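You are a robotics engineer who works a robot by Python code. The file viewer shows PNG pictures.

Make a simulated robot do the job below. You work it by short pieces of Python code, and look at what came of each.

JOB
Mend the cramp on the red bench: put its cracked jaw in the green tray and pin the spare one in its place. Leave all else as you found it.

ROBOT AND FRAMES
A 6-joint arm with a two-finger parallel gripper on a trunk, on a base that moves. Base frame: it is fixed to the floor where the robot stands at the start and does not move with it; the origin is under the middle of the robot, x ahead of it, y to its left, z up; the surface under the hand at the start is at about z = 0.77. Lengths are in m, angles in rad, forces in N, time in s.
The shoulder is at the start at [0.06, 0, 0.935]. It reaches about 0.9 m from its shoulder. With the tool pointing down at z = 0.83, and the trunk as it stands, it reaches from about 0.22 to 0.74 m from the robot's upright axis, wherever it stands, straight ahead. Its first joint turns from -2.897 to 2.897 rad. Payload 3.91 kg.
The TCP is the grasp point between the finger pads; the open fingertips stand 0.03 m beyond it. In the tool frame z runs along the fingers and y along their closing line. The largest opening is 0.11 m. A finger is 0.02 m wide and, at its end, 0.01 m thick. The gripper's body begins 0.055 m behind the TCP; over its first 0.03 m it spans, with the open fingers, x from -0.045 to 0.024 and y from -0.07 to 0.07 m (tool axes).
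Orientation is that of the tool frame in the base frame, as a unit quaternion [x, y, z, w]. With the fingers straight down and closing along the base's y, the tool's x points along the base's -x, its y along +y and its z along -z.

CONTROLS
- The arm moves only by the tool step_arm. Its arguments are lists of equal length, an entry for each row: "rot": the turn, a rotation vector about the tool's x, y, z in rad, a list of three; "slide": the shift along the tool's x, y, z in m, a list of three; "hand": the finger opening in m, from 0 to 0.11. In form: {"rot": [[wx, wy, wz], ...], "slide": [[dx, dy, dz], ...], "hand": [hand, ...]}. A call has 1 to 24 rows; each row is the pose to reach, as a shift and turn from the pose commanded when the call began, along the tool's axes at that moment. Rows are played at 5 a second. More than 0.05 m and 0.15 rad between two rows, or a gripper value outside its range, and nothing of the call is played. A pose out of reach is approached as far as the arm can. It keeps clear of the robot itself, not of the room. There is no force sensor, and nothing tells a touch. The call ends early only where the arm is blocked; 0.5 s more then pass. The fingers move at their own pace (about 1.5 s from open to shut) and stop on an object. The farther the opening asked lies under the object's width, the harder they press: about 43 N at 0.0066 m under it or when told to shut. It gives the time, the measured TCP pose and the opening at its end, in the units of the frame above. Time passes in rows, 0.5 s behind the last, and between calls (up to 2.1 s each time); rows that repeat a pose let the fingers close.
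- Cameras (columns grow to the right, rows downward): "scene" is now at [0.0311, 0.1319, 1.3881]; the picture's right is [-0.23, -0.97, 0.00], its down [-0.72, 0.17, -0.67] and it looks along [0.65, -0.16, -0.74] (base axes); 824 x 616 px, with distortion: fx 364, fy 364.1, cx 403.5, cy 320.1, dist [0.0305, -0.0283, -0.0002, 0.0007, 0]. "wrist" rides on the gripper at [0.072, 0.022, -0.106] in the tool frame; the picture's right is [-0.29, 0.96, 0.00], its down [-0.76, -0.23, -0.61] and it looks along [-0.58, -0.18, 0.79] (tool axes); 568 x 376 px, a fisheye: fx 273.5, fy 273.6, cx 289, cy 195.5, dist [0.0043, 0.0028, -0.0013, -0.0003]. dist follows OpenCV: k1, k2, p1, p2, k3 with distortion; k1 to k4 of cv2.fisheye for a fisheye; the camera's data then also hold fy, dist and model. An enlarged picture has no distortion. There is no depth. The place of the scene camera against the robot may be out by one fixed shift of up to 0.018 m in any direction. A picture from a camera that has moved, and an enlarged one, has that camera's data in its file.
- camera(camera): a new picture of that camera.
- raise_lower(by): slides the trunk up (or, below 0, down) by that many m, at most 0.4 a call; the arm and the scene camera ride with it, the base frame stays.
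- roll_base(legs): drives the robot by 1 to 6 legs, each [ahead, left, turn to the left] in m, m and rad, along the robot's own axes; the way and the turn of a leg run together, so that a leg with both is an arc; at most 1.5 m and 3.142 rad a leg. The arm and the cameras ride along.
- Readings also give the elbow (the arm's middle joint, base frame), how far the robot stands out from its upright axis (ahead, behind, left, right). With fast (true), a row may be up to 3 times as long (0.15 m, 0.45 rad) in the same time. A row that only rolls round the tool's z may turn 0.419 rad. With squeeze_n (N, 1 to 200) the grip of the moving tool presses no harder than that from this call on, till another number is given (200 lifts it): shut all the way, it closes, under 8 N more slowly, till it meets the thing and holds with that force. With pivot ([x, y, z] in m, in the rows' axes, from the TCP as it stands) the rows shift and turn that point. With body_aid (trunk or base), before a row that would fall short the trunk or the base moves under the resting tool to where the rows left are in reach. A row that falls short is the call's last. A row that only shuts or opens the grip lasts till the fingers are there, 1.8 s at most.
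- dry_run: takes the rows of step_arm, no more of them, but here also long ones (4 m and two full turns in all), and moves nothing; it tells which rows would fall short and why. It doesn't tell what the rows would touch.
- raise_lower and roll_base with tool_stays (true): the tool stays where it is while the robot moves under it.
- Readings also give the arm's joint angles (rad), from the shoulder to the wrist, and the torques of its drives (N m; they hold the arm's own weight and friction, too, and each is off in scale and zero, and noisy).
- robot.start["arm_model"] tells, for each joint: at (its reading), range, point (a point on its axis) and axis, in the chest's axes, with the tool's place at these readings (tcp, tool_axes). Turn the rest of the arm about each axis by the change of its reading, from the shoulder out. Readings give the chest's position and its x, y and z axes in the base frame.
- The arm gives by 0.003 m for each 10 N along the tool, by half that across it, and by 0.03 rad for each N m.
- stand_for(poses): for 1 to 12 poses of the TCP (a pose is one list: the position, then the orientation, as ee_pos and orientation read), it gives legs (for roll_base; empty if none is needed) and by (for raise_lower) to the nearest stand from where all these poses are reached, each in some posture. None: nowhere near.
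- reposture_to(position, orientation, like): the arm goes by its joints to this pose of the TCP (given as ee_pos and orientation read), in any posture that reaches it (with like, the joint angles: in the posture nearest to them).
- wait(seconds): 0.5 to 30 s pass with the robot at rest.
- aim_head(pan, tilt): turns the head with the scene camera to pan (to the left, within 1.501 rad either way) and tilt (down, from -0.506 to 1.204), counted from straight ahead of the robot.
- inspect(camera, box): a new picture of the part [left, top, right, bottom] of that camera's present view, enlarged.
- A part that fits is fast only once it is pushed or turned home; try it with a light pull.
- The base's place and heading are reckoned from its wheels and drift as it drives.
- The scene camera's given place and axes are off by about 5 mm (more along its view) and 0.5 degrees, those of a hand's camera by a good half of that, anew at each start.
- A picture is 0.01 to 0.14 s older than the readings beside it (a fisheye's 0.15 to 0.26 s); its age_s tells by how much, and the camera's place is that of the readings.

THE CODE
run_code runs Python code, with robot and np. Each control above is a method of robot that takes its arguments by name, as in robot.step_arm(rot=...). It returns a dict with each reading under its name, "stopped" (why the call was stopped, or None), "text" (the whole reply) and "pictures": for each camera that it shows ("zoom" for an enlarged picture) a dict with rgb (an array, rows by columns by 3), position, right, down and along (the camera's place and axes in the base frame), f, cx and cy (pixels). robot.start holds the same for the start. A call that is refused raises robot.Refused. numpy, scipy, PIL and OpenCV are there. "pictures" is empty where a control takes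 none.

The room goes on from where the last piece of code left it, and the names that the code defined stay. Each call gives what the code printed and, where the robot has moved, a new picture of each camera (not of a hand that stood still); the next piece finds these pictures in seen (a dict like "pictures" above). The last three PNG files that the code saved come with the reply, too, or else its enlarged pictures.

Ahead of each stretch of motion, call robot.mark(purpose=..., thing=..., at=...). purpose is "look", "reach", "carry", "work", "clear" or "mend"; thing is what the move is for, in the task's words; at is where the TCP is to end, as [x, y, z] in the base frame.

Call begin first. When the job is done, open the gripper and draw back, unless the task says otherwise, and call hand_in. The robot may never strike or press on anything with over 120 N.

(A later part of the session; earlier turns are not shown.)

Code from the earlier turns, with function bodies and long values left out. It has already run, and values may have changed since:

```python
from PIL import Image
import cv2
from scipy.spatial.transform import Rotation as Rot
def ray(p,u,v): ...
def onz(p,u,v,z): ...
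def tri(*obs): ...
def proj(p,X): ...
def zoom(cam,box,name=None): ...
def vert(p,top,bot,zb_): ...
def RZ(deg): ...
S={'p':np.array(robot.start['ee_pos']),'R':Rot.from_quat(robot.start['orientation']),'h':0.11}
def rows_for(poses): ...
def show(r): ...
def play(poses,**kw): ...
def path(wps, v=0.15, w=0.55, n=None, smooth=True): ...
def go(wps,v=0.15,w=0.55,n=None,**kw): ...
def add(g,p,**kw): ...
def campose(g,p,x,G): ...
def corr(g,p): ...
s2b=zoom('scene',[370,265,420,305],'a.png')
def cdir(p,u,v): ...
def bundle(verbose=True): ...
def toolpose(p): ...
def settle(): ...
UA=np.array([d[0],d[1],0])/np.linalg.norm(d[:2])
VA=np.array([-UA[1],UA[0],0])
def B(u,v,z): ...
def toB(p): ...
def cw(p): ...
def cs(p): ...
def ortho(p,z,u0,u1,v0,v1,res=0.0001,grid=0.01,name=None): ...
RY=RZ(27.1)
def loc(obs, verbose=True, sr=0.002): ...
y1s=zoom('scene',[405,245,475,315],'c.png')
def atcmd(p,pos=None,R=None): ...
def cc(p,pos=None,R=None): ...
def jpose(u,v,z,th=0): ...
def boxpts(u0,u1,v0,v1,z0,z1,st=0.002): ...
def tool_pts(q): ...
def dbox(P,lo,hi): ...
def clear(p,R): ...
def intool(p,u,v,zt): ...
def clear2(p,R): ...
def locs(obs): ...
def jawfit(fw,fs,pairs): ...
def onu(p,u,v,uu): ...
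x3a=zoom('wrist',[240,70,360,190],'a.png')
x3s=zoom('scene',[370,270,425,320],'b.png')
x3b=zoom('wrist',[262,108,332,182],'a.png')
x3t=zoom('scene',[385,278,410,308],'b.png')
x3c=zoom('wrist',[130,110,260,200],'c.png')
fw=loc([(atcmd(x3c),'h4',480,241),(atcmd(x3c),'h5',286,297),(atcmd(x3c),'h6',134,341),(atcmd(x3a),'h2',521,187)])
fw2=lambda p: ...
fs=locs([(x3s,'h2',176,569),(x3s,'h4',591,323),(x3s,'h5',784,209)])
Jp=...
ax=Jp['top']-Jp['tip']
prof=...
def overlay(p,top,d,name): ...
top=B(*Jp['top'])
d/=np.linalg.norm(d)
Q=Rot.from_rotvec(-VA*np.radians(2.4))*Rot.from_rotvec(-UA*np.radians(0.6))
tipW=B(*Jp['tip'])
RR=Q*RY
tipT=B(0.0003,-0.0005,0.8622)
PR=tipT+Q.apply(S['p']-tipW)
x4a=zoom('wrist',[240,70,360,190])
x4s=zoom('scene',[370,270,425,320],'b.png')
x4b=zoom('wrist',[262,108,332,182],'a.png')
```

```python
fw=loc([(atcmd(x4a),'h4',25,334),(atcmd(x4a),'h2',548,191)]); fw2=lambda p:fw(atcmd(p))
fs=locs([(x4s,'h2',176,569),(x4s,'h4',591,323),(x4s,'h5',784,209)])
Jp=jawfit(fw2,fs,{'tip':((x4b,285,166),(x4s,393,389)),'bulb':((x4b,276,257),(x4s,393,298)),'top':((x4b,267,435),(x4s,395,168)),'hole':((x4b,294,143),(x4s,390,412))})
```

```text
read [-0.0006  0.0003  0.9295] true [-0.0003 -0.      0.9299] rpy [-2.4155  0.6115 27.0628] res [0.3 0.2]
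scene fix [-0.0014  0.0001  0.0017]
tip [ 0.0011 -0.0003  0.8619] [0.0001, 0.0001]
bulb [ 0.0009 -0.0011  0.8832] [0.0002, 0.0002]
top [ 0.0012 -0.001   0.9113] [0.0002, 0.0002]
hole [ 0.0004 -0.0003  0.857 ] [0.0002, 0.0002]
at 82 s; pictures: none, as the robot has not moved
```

```python
PR2=PR-0.0006*UA
r=play([(PR2+[0,0,-dz],RR,0.0) for dz in (0.001,0.004,0.008,0.012,0.016,0.019)])
x5s=zoom('scene',[370,270,425,320],'b.png')
x5a=zoom('wrist',[240,70,360,190],'a.png')
```

```text
t 83.3 pos [0.5323, 0.0242, 0.9104] err mm [ 0.  -1.5 -0.1] rpy [-2.59  0.5  26.7 ] open 0.0171 stopped None
   q [-0.072, 0.553, 0.0, 1.37, -0.047, 1.21, -0.38] tau [-0.05, -18.88, 0.1, -3.4, 0.12, 0.28, 0.01] chest z 0.9351
at 83 s; pictures: scene, wrist, b.png, a.png
```

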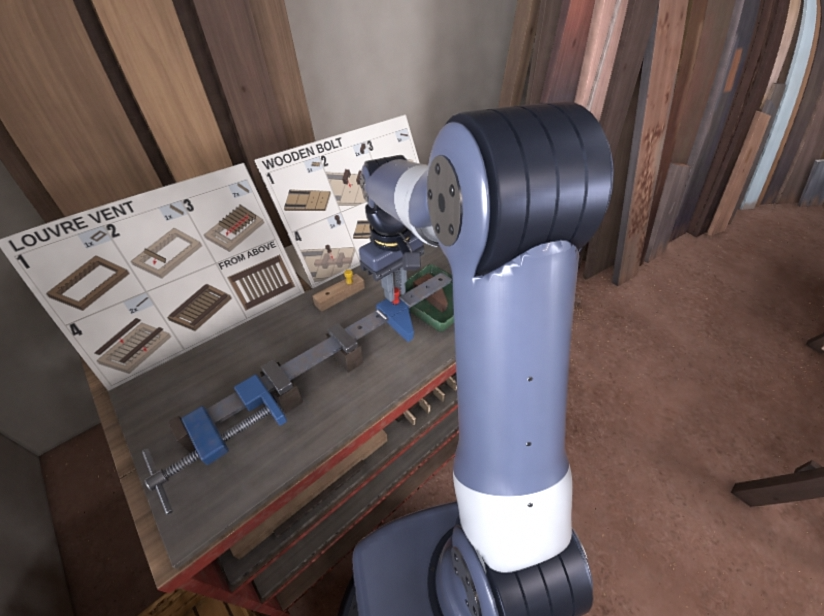

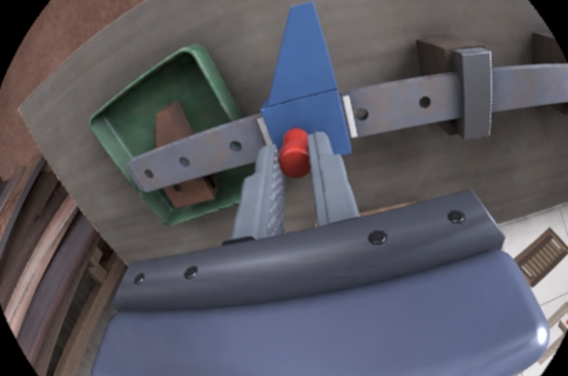

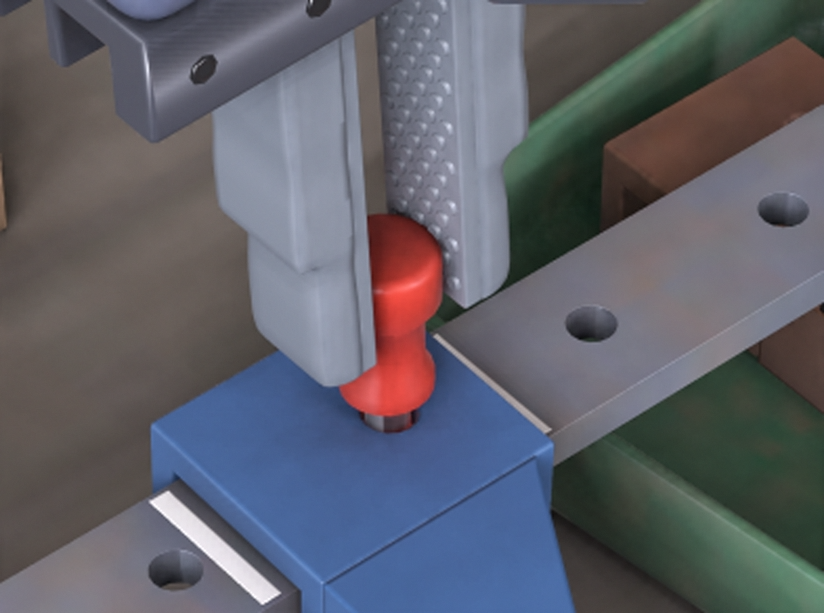

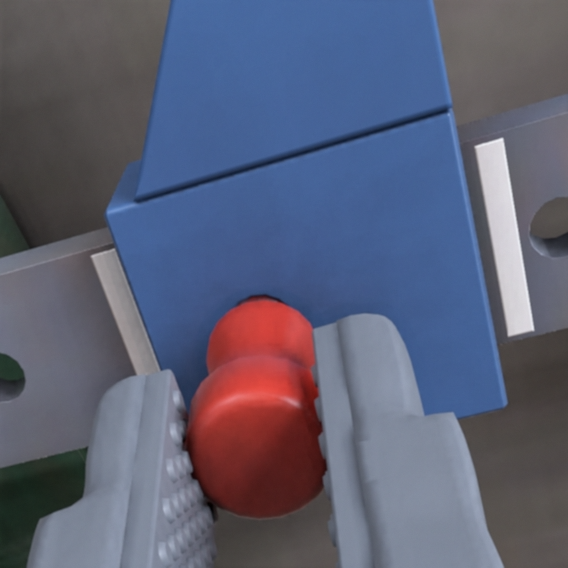

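```python
robot.mark(purpose='work',thing='red pin: press it home',at=(PR2+[0,0,-0.026]).tolist())
r=play([(PR2+[0,0,-dz],RR,0.0) for dz in (0.021,0.0235,0.0255)])
x6s=zoom('scene',[370,270,425,320],'b.png')
x6a=zoom('wrist',[240,70,360,190],'a.png')
```

```text
t 84.0 pos [0.5324, 0.0253, 0.9054] err mm [ 0.1 -0.4  1.4] rpy [-2.4   0.81 26.83] open 0.0171 stopped None
   q [-0.07, 0.564, 0.0, 1.374, -0.047, 1.201, -0.38] tau [0.36, -18.43, 0.06, -4.08, 0.04, -0.13, -0.03] chest z 0.935
at 84 s; pictures: scene, wrist, b.png, a.png
```

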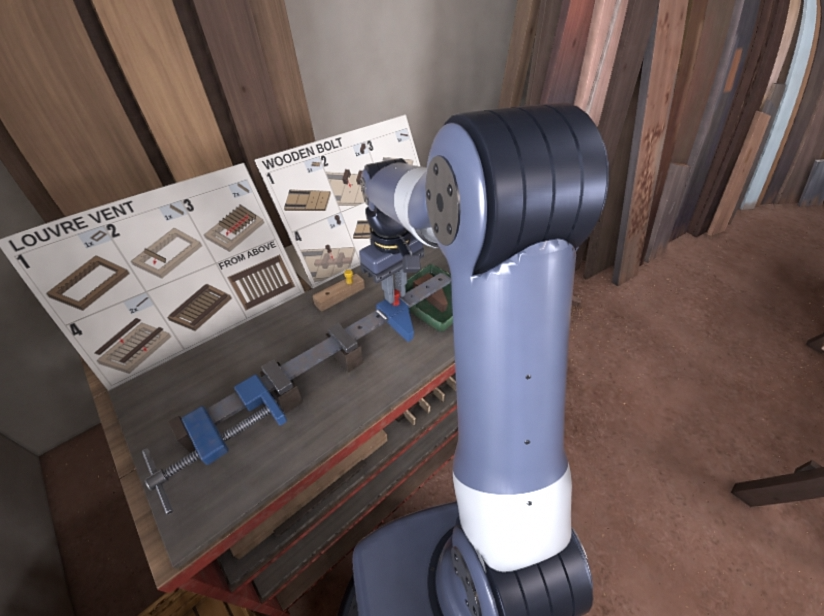

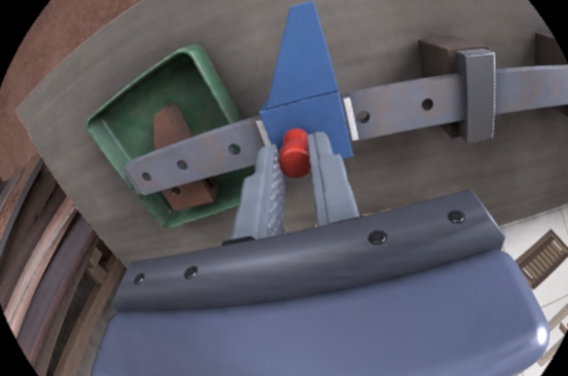

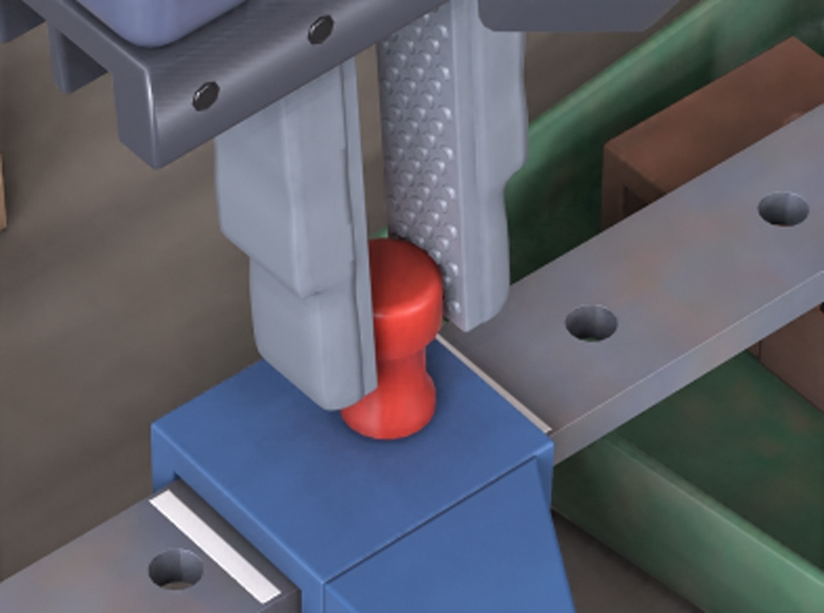

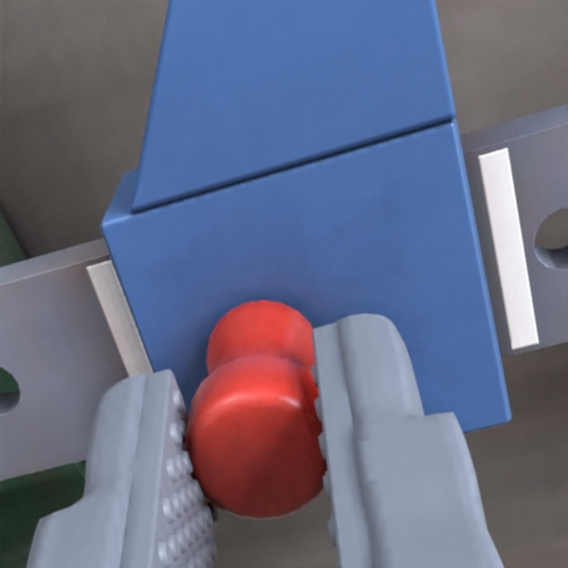

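```python
for p,(u,v) in [(s2b,(418,570)),(s2b,(417,366))]:
    o,d=ray(p,u,v); print('start',proj(x6s,o+d*0.7), 'h4',proj(x6s,sum(a*b for a,b in zip(ray(s2b,623,445),(1,0.7)))))
r=play([(PR2+[0,0,-dz],RR,0.0) for dz in (0.0275,0.0295)])
x7s=zoom('scene',[370,270,425,320],'b.png')
```

```text
start [[387.434 442.807]] h4 [[589.4054 319.6578]]
start [[386.4539 241.8187]] h4 [[589.4054 319.6578]]
t 84.6 pos [0.5321, 0.0253, 0.9043] err mm [-0.2 -0.4  4.3] rpy [-2.31  0.67 26.7 ] open 0.0171 stopped None
   q [-0.07, 0.564, 0.0, 1.377, -0.045, 1.194, -0.382] tau [-0.14, -15.66, -0.13, -2.41, 0.01, 0.1, 0.02] chest z 0.9352
at 85 s; pictures: scene, wrist, b.png
```

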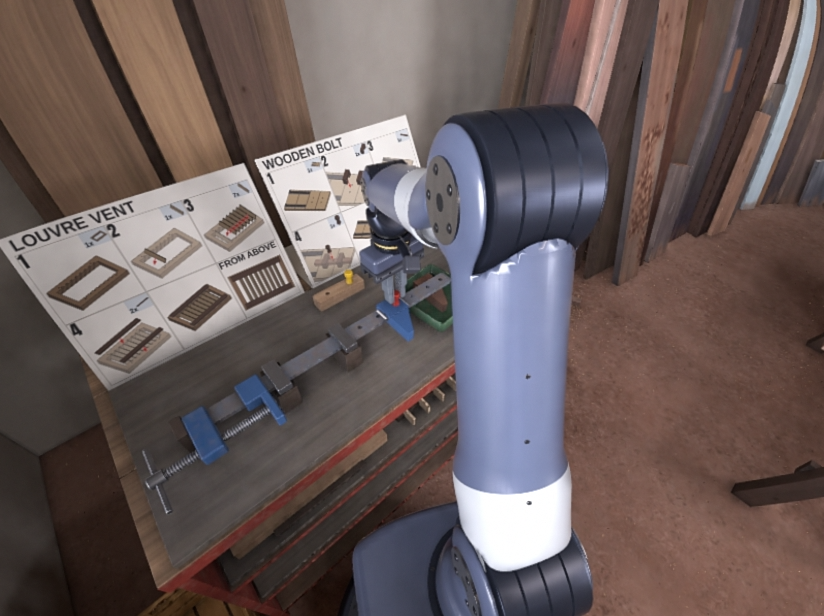

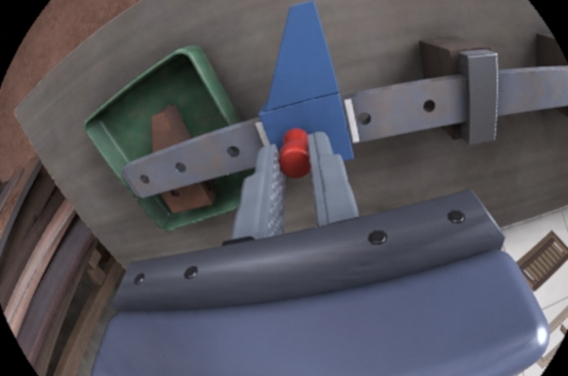

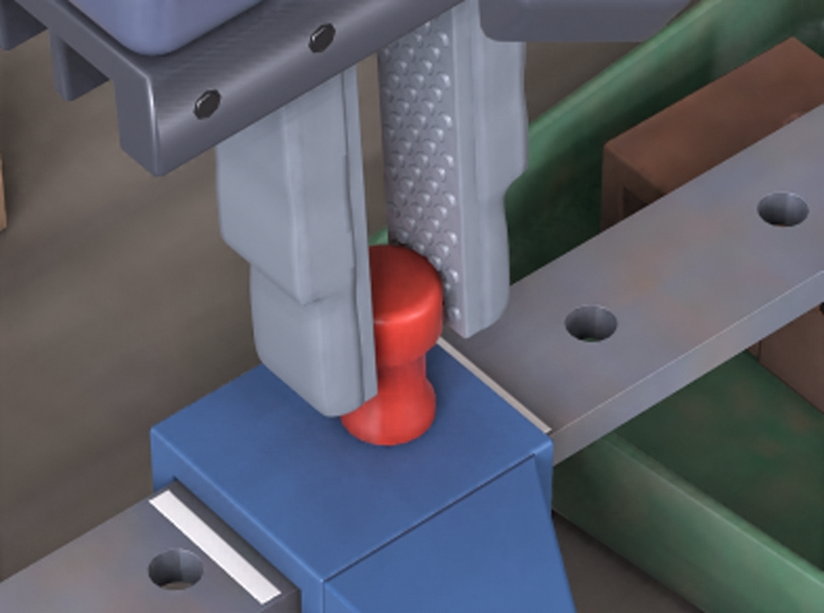

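```python
r=play([(PR2+[0,0,-dz],RR,0.0) for dz in (0.0315,0.032)])
x8s=zoom('scene',[370,270,425,320],'a.png')
robot.mark(purpose='work',thing='red pin: light pull to check it',at=(PR2+[0,0,-0.0235]).tolist())
r=play([(PR2+[0,0,-dz],RR,0.0) for dz in (0.028,0.025,0.0235)])
x9s=zoom('scene',[370,270,425,320],'b.png')
```

```text
t 85.1 pos [0.5319, 0.0253, 0.9043] err mm [-0.4 -0.4  6.8] rpy [-2.57  0.61 26.84] open 0.0171 stopped None
   q [-0.07, 0.564, 0.0, 1.381, -0.045, 1.19, -0.38] tau [-0.1, -12.78, -0.23, -1.64, 0.06, -0.16, 0.0] chest z 0.9348
t 85.9 pos [0.5322, 0.0252, 0.9044] err mm [-0.1 -0.5 -1.6] rpy [-2.37  0.92 26.69] open 0.0171 stopped None
   q [-0.068, 0.564, 0.0, 1.375, -0.044, 1.199, -0.384] tau [0.53, -24.69, 0.06, -5.78, -0.18, 0.04, 0.0] chest z 0.9345
at 86 s; pictures: scene, wrist, a.png, b.png
```

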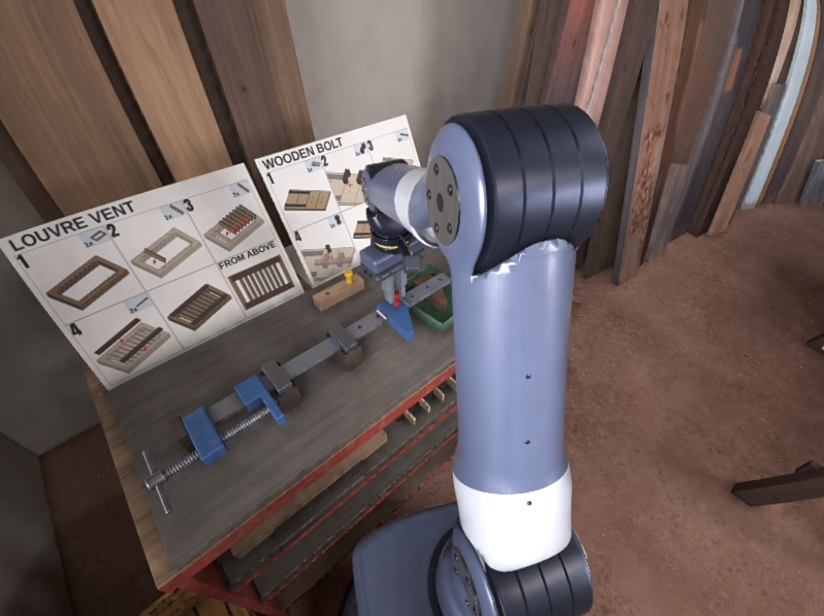

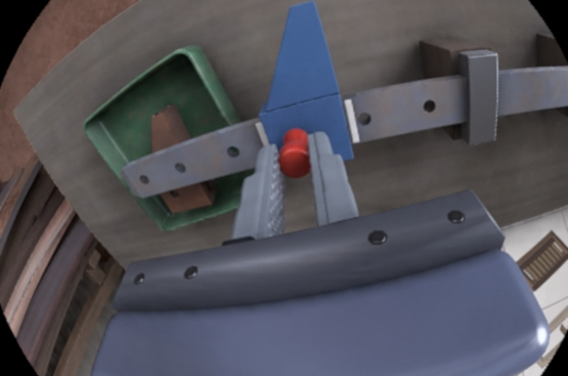

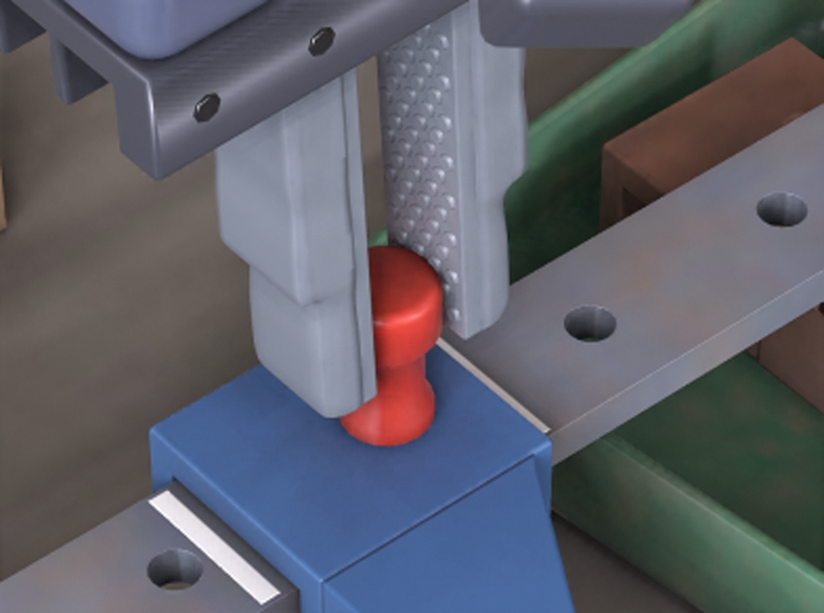

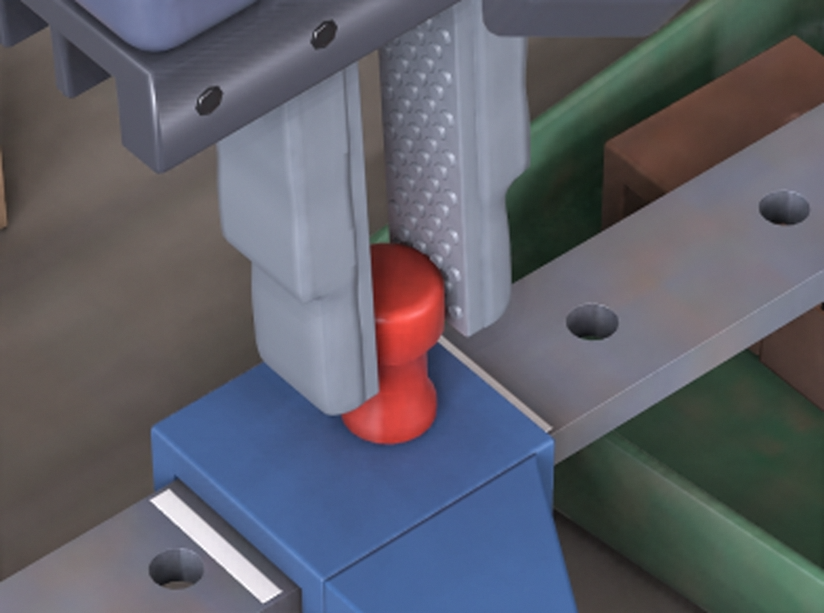

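```python
pn=PR2+[0,0,-0.025]
robot.mark(purpose='clear',thing='red pin',at=(pn+[0,0,0.03]).tolist())
r=play([(pn,RR,0.034)])
YB2=B(-0.0105,0.1555,0.8525)
robot.mark(purpose='reach',thing='yellow stop pin in the wooden block',at=YB2.tolist())
r=go([(pn+[0,0,0.022],RR,0.034),(B(-0.002,0.025,0.932),RY,0.034),(B(-0.009,0.135,0.903),RY,0.034),(YB2+[0,0,0.034],RY,0.034),(YB2,RY,0.034)],v=0.12)
r=settle()
z1a=zoom('wrist',[240,90,360,210],'a.png')
z1s=zoom('scene',[315,260,375,310],'b.png')
```

```text
t 86.6 pos [0.5316, 0.0245, 0.9035] err mm [-0.7 -1.2 -1. ] rpy [-2.26  0.89 26.69] open 0.0343 stopped None
   q [-0.068, 0.562, 0.0, 1.375, -0.044, 1.201, -0.384] tau [-0.28, -22.58, 0.07, -4.82, -0.04, 0.02, 0.04] chest z 0.9348
t 89.4 pos [0.6661, 0.1038, 0.8503] err mm [-0.3 -0.6 -2.2] rpy [-0.08  0.14 26.82] open 0.0343 stopped None
   q [-0.169, 1.011, 0.0, 0.764, -0.002, 1.367, -0.298] tau [0.24, -33.04, -0.02, -5.06, 0.09, -0.05, 0.0] chest z 0.9347
t 89.9 pos [0.6661, 0.1037, 0.8505] err mm [-0.3 -0.7 -2. ] rpy [-0.08  0.14 26.82] open 0.0343 stopped None
   q [-0.169, 1.011, 0.0, 0.764, -0.002, 1.367, -0.298] tau [0.0, -32.68, 0.08, -5.16, 0.12, 0.03, 0.01] chest z 0.9347
at 90 s; pictures: scene, wrist, a.png, b.png
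```

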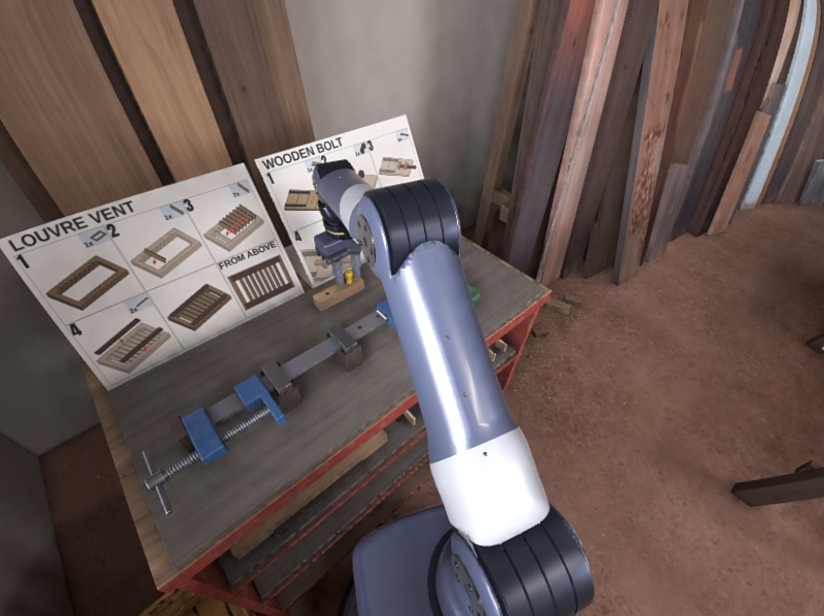

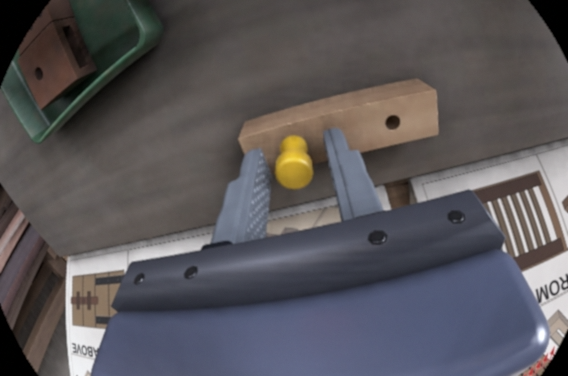

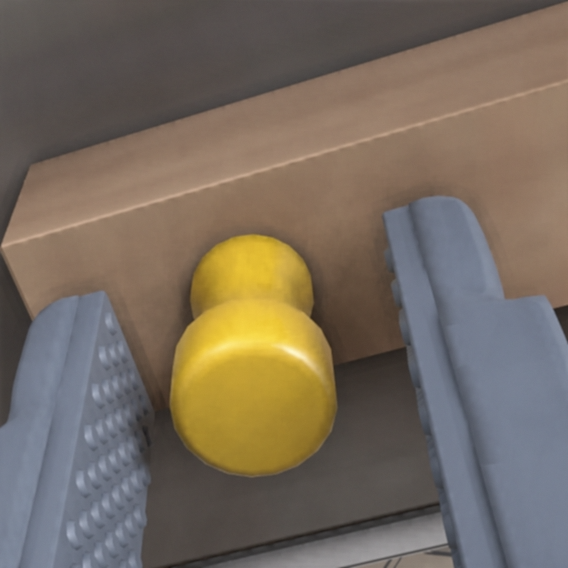

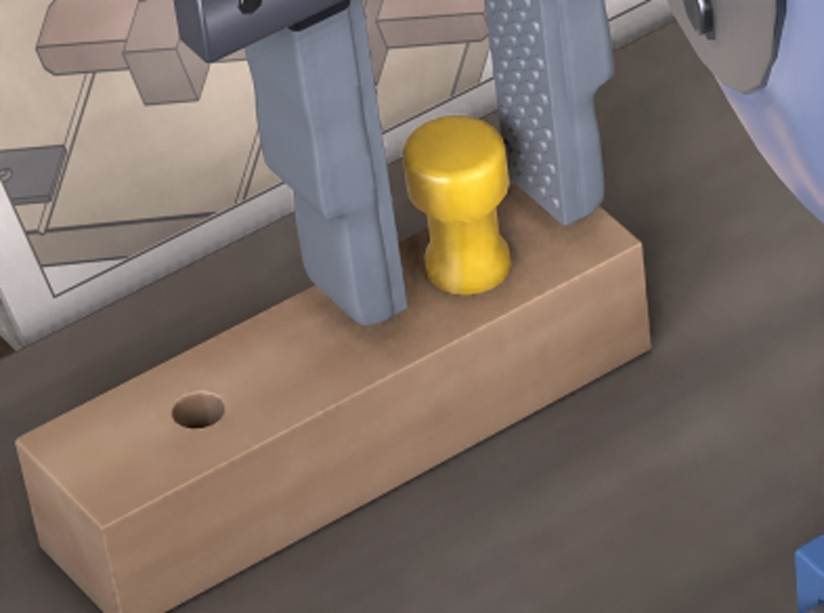

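```python
YB2=B(-0.010,0.1556,0.8525)
r=play([(YB2,RY,0.028),(YB2,RY,0.0),(YB2,RY,0.0)])
robot.mark(purpose='carry',thing='yellow stop pin back to the end hole of the bar',at=B(0.128,0,0.8876).tolist())
r=go([(YB2+[0,0,0.032],RY,0.0)],v=0.03)
z2a=zoom('wrist',[240,70,360,190],'a.png')
z2s=zoom('scene',[315,250,375,300],'b.png')
```

```text
t 91.2 pos [0.6658, 0.1043, 0.8505] err mm [-0.9  0.3 -2. ] rpy [-0.03  0.36 26.82] open 0.0171 stopped None
   q [-0.169, 1.009, 0.0, 0.766, -0.003, 1.37, -0.298] tau [0.22, -33.16, 0.07, -5.1, 0.06, -0.04, 0.04] chest z 0.9347
t 93.0 pos [0.6656, 0.1025, 0.8838] err mm [-1.1 -1.5 -0.7] rpy [-0.06  0.25 26.82] open 0.0171 stopped None
   q [-0.168, 0.979, 0.0, 0.724, -0.003, 1.44, -0.3] tau [0.27, -32.74, 0.01, -5.51, 0.09, 0.14, -0.01] chest z 0.9347
at 93 s; pictures: scene, wrist, a.png, b.png
```

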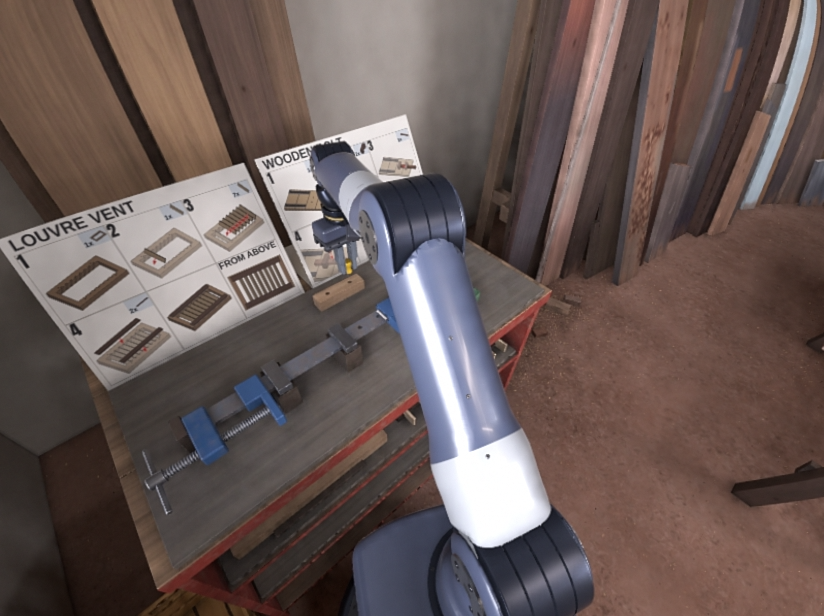

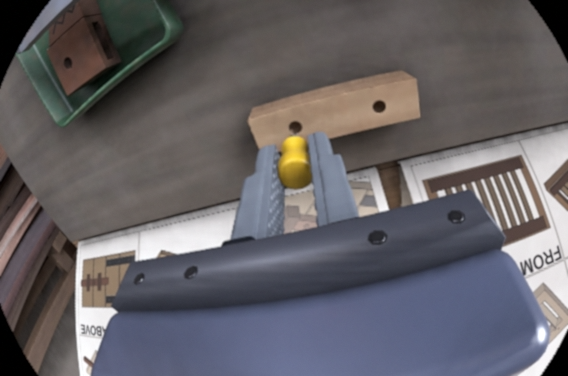

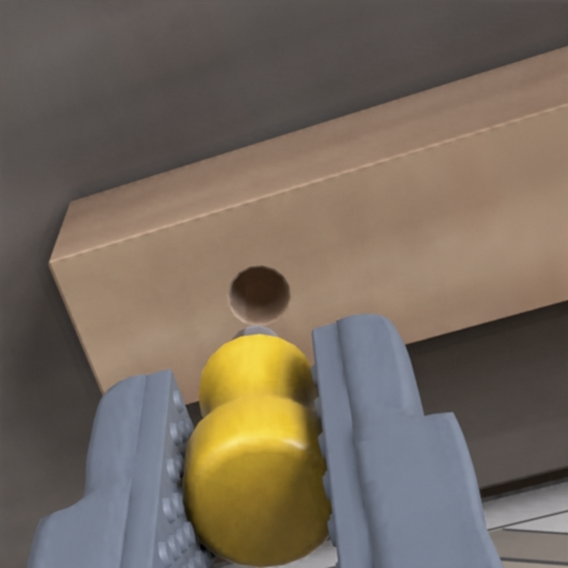

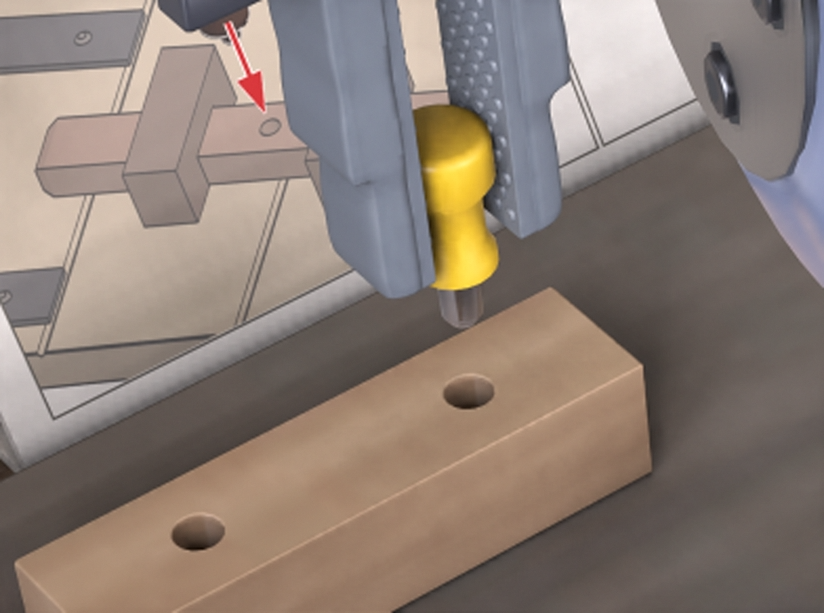

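```python
YH=B(0.1283,0.0002,0.8876)
r=go([(B(0.02,0.122,0.912),RY,0.0),(B(0.112,0.018,0.925),RY,0.0),(YH+[0,0,0.028],RY,0.0),(YH+[0,0,0.018],RY,0.0)],v=0.11)
r=settle()
z3a=zoom('wrist',[255,90,375,170],'a.png')
z3s=zoom('scene',[412,252,467,302],'b.png')
```

```text
t 95.7 pos [0.5917, -0.0919, 0.9055] err mm [ 0.8 -2.2 -0.1] rpy [-0.06  0.25 26.93] open 0.0171 stopped None
   q [0.169, 0.735, 0.0, 1.094, -0.003, 1.314, -0.637] tau [-0.13, -26.84, 0.02, -5.06, 0.02, -0.05, 0.05] chest z 0.9347
t 96.2 pos [0.5916, -0.0918, 0.9056] err mm [ 0.7 -2.1  0. ] rpy [-0.06  0.25 26.82] open 0.0171 stopped None
   q [0.169, 0.735, 0.0, 1.094, -0.003, 1.314, -0.637] tau [-0.08, -27.34, 0.03, -5.21, 0.08, 0.08, 0.01] chest z 0.9347
at 96 s; pictures: scene, wrist, a.png, b.png
```

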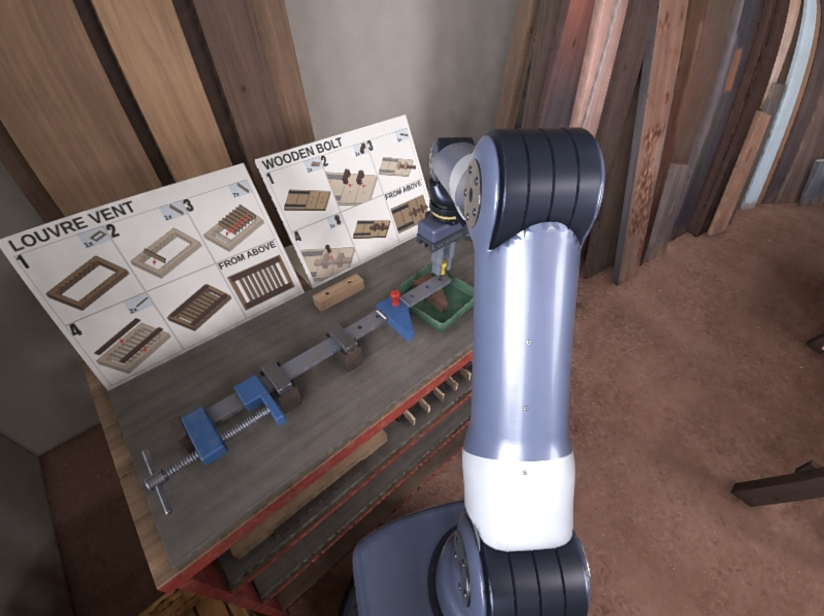

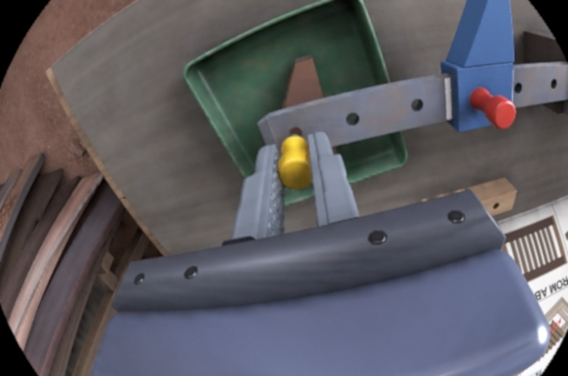

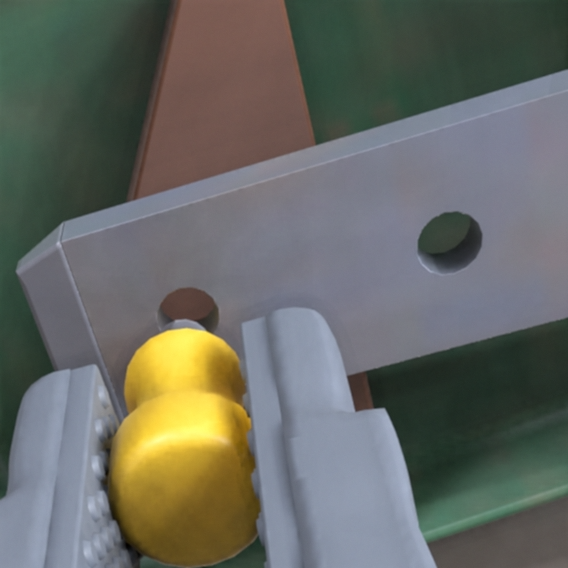

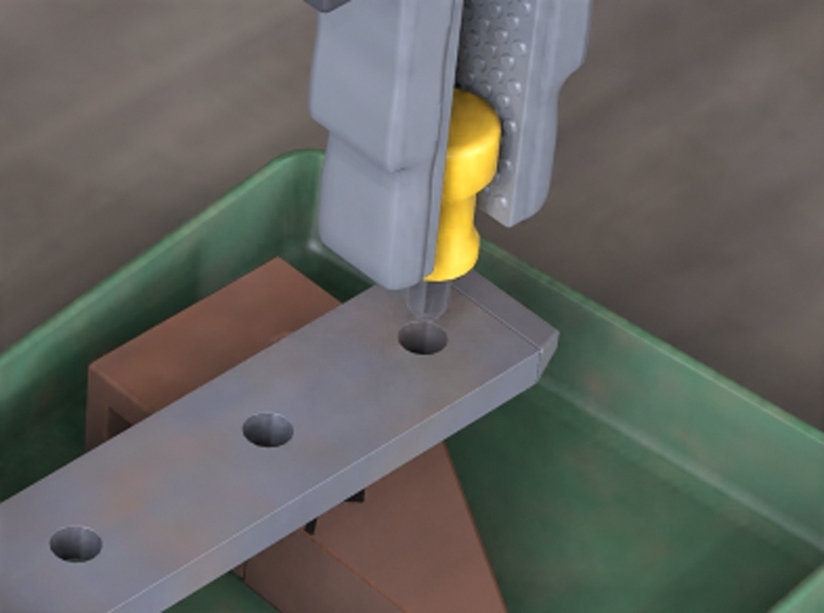

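```python
fw=loc([(atcmd(z3a),'h5',449,242),(atcmd(z3a),'h6',188,316)]); fw2=lambda p:fw(atcmd(p))
fs=locs([(z3s,'h4',76,544),(z3s,'h5',268,429),(z3s,'h6',423,338)])
Jy=jawfit(fw2,fs,{'tip':((z3a,184,340),(z3s,427,307)),'hole':((z3a,188,316),(z3s,423,338))})
```

```text
read [0.1283 0.0002 0.9056] true [0.1294 0.001  0.9059] rpy [-0.0318 -0.0302 27.0726] res [0.4 0.2]
scene fix [-0.0003 -0.0003  0.0011]
tip [0.1295 0.0006 0.856 ] [0.0, 0.0]
hole [0.1287 0.     0.8496] [0.0, 0.0]
at 96 s; pictures: none, as the robot has not moved
```

```python
YH2=B(0.1275,-0.0005,0.8876)
r=play([(YH2+[0,0,dz],RY,0.0) for dz in (0.017,0.014,0.010,0.006,0.002,0.0)])
z4s=zoom('scene',[412,252,467,302],'b.png')
```

```text
t 97.7 pos [0.5907, -0.0921, 0.8894] err mm [ 0.8 -2.8  1.8] rpy [-0.11  0.03 26.93] open 0.0171 stopped None
   q [0.169, 0.745, 0.0, 1.124, -0.002, 1.271, -0.639] tau [0.4, -20.91, 0.09, -3.34, -0.14, 0.12, 0.02] chest z 0.9348
at 98 s; pictures: scene, wrist, b.png
```

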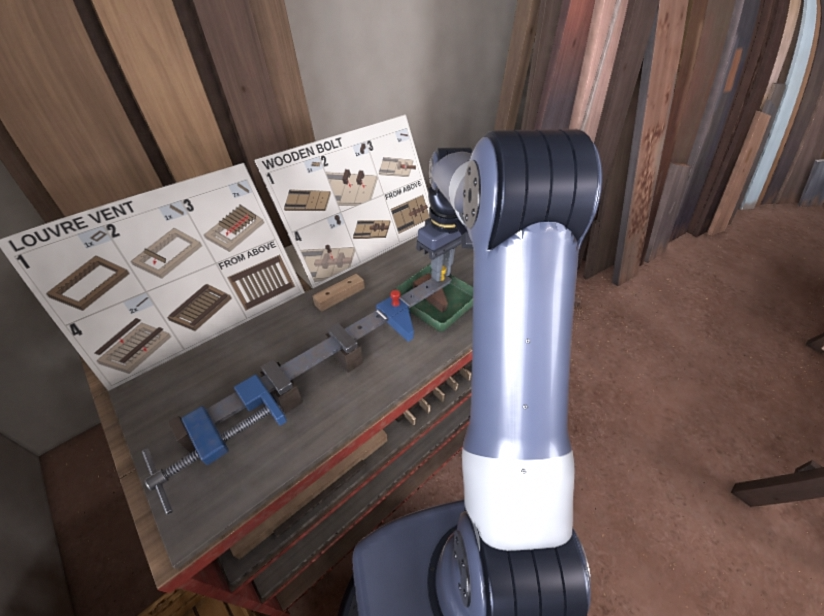

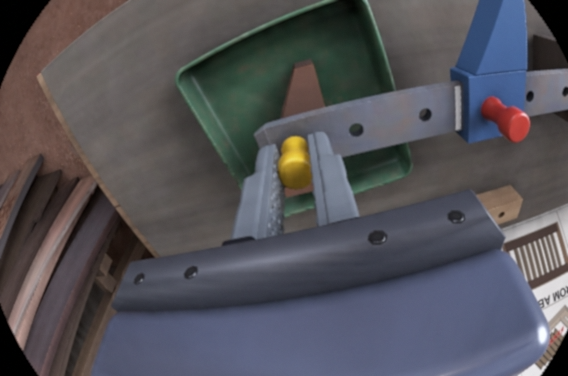

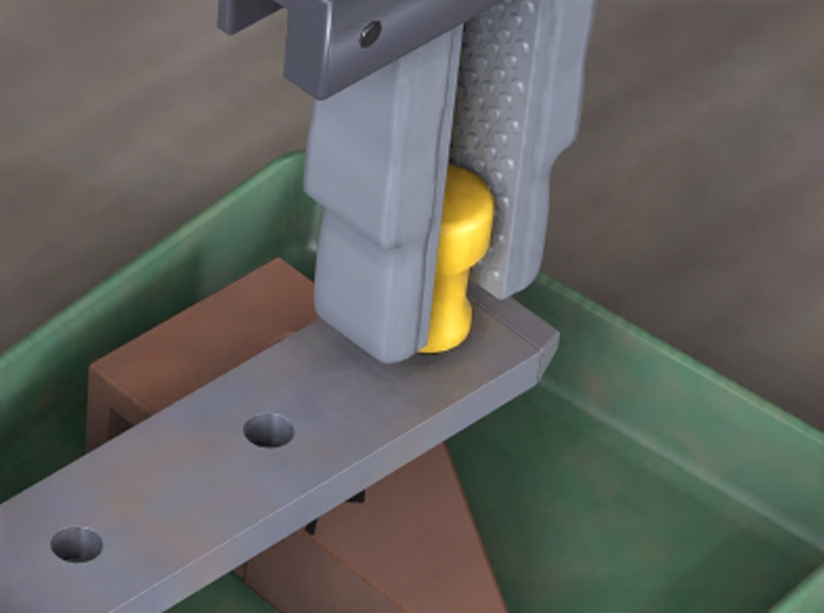

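```python
robot.mark(purpose='work',thing='yellow stop pin: press it home',at=(YH2+[0,0,-0.001]).tolist())
r=play([(YH2+[0,0,dz],RY,0.0) for dz in (-0.003,-0.006,-0.008)])
z5s=zoom('scene',[412,252,467,302],'a.png')
robot.mark(purpose='work',thing='yellow stop pin: light pull to check it',at=YH2.tolist())
r=play([(YH2+[0,0,dz],RY,0.0) for dz in (-0.004,-0.001,0.0006)])
z6s=zoom('scene',[412,252,467,302],'b.png')
for u,v in [(416,322),(303,367)]:
    o,d=ray(y1s,u,v); print('start',proj(z6s,o+d*0.7))
```

```text
t 98.4 pos [0.5899, -0.0911, 0.8844] err mm [-0.  -1.8  4.8] rpy [-0.2   0.16 26.93] open 0.0171 stopped None
   q [0.169, 0.752, 0.0, 1.129, -0.003, 1.26, -0.637] tau [-0.52, -15.87, 0.02, -1.9, 0.1, -0.25, 0.04] chest z 0.9349
t 99.2 pos [0.59, -0.0909, 0.8857] err mm [ 0.1 -1.6 -2.5] rpy [-0.26  0.41 26.71] open 0.0171 stopped None
   q [0.168, 0.749, 0.0, 1.127, -0.005, 1.265, -0.635] tau [-0.62, -29.43, 0.1, -5.0, 0.24, 0.58, 0.01] chest z 0.9345
start [[423.1318 363.9984]]
start [[265.0397 426.9744]]
at 99 s; pictures: scene, wrist, a.png, b.png
```

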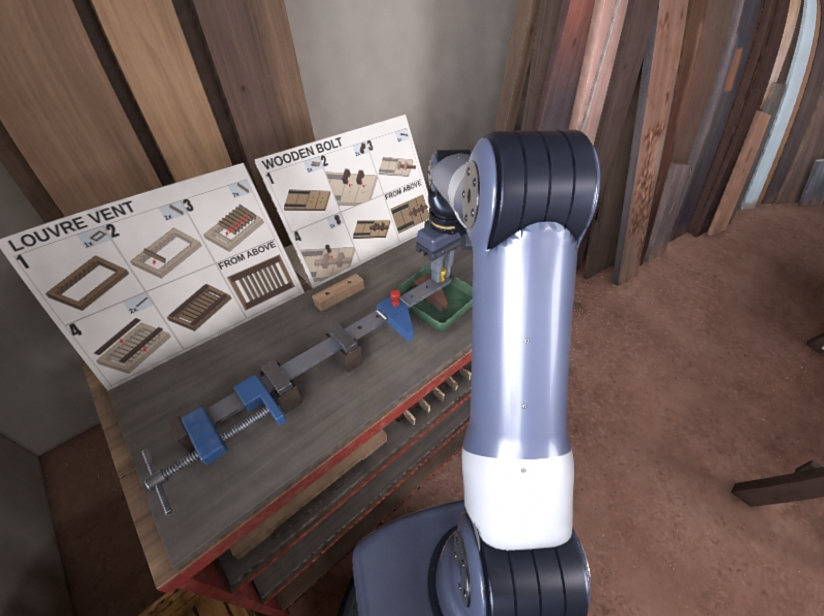

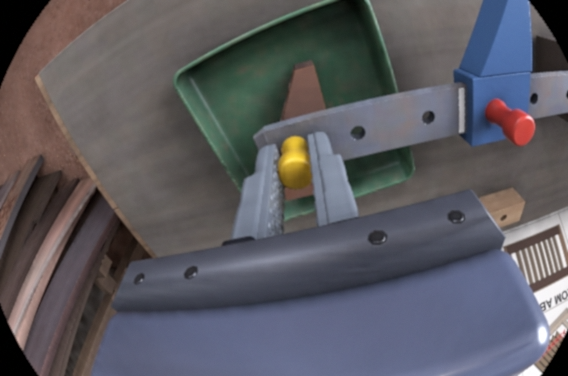

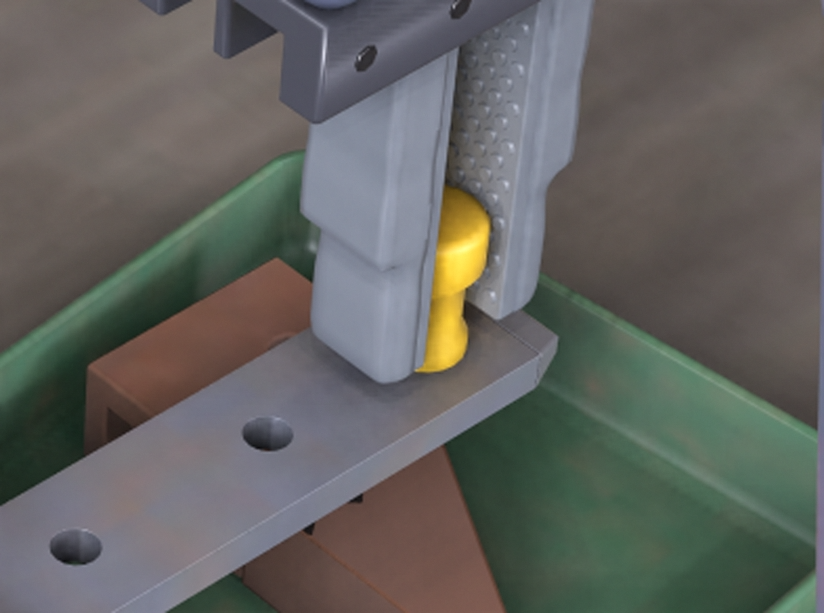

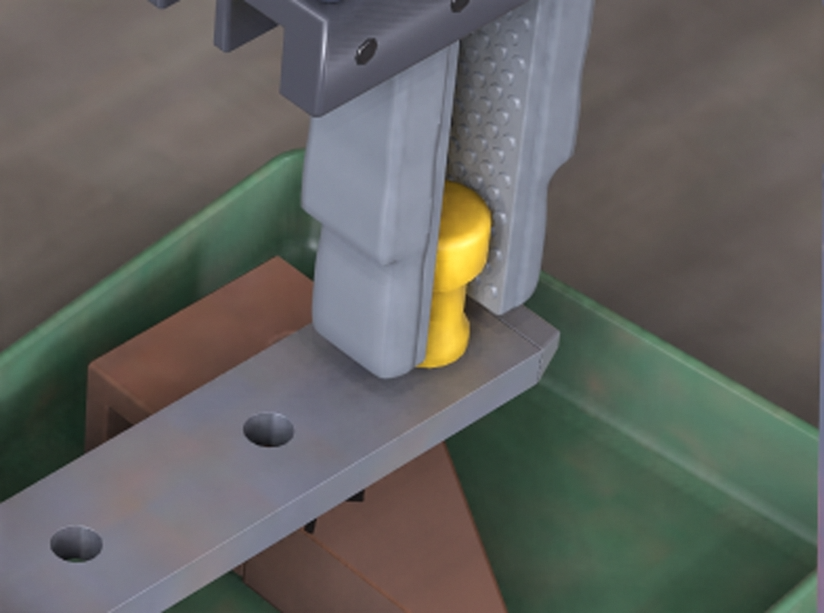

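```python
pe=B(0.11,-0.02,1.02)
robot.mark(purpose='clear',thing='yellow stop pin and the cramp',at=pe.tolist())
r=play([(YH2+[0,0,-0.001],RY,0.04)])
r=go([(YH2+[0,0,0.04],RY,0.055),(pe,RY,0.11)],v=0.12)
r=settle()
f1=zoom('scene',[360,255,485,350],'a.png')
f2=zoom('scene',[370,270,425,320],'b.png')
f3=zoom('wrist',[200,10,480,200],'c.png')
```

```text
t 100.0 pos [0.5895, -0.0923, 0.8856] err mm [-0.4 -3.  -1. ] rpy [ 0.25  0.06 26.82] open 0.0401 stopped None
   q [0.173, 0.75, 0.0, 1.129, 0.003, 1.264, -0.642] tau [0.1, -26.48, 0.02, -4.92, 0.07, 0.08, 0.04] chest z 0.9347
t 102.1 pos [0.5637, -0.0844, 1.0184] err mm [-0.9 -1.8 -1.6] rpy [ 0.    0.   26.71] open 0.1096 stopped None
   q [0.168, 0.578, 0.0, 0.997, 0.002, 1.566, -0.637] tau [-0.33, -24.14, 0.1, -5.13, 0.06, 0.12, 0.07] chest z 0.9347
t 102.6 pos [0.5636, -0.0844, 1.0182] err mm [-1.  -1.8 -1.8] rpy [ 0.14  0.09 26.71] open 0.1096 stopped None
   q [0.168, 0.579, 0.0, 0.997, 0.002, 1.566, -0.635] tau [-0.06, -23.41, -0.11, -5.39, 0.06, 0.02, -0.01] chest z 0.9347
at 103 s; pictures: scene, wrist, a.png, b.png, c.png
```

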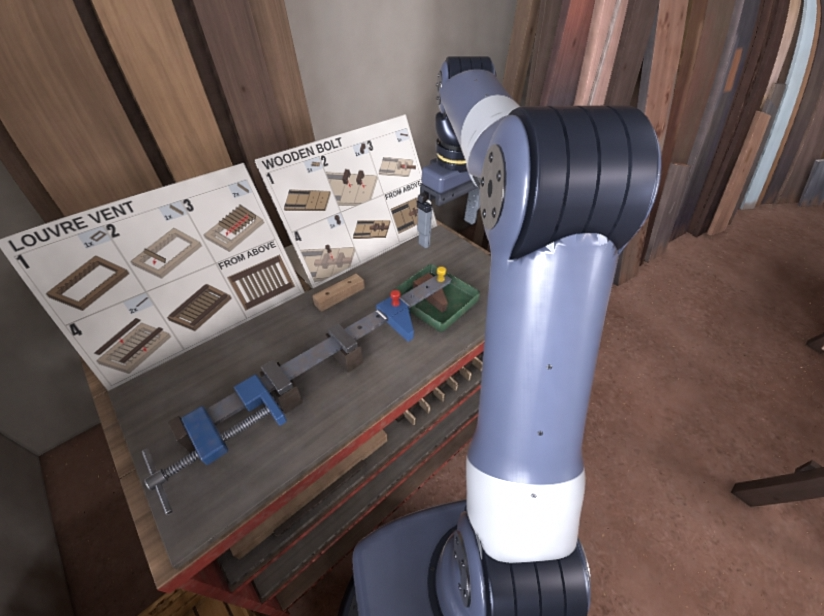

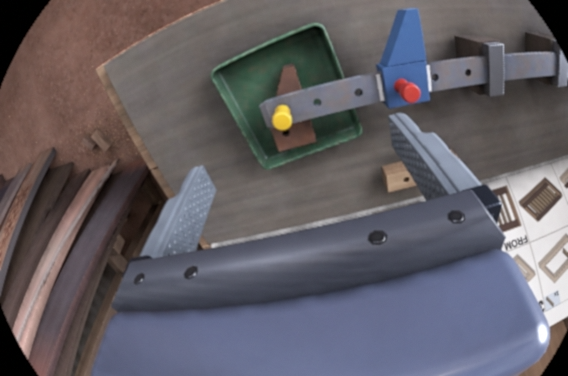

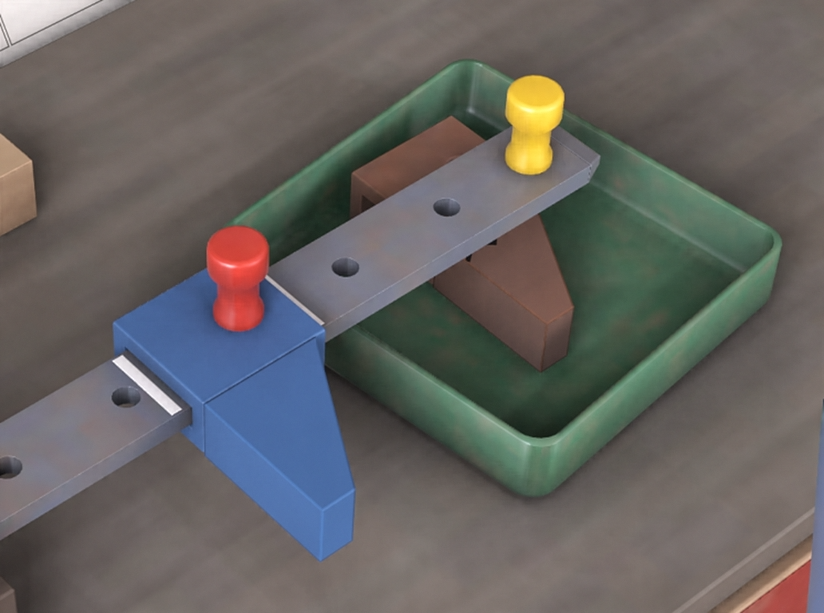

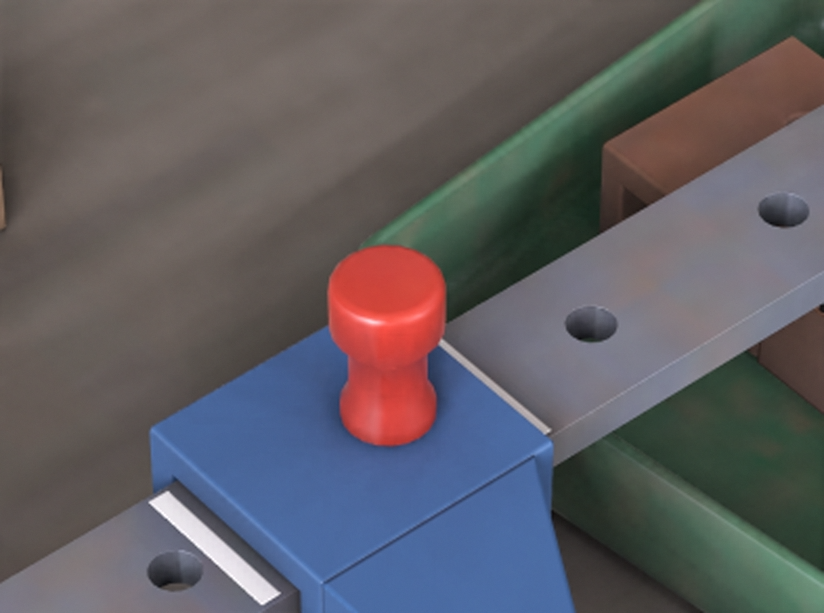

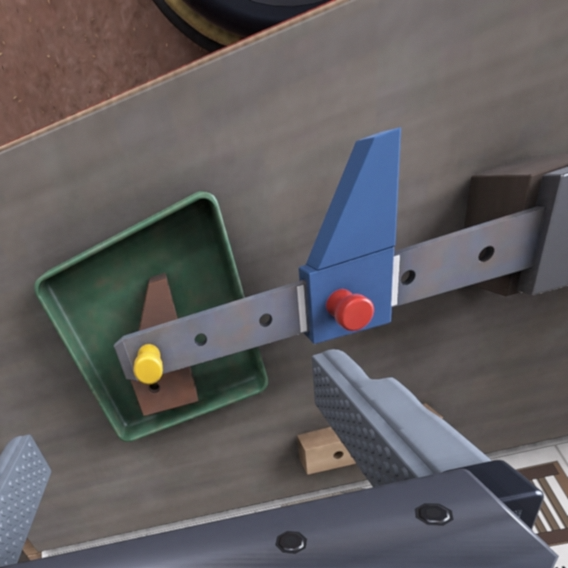

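Request:
hand_in()

```text
Handed in.
```

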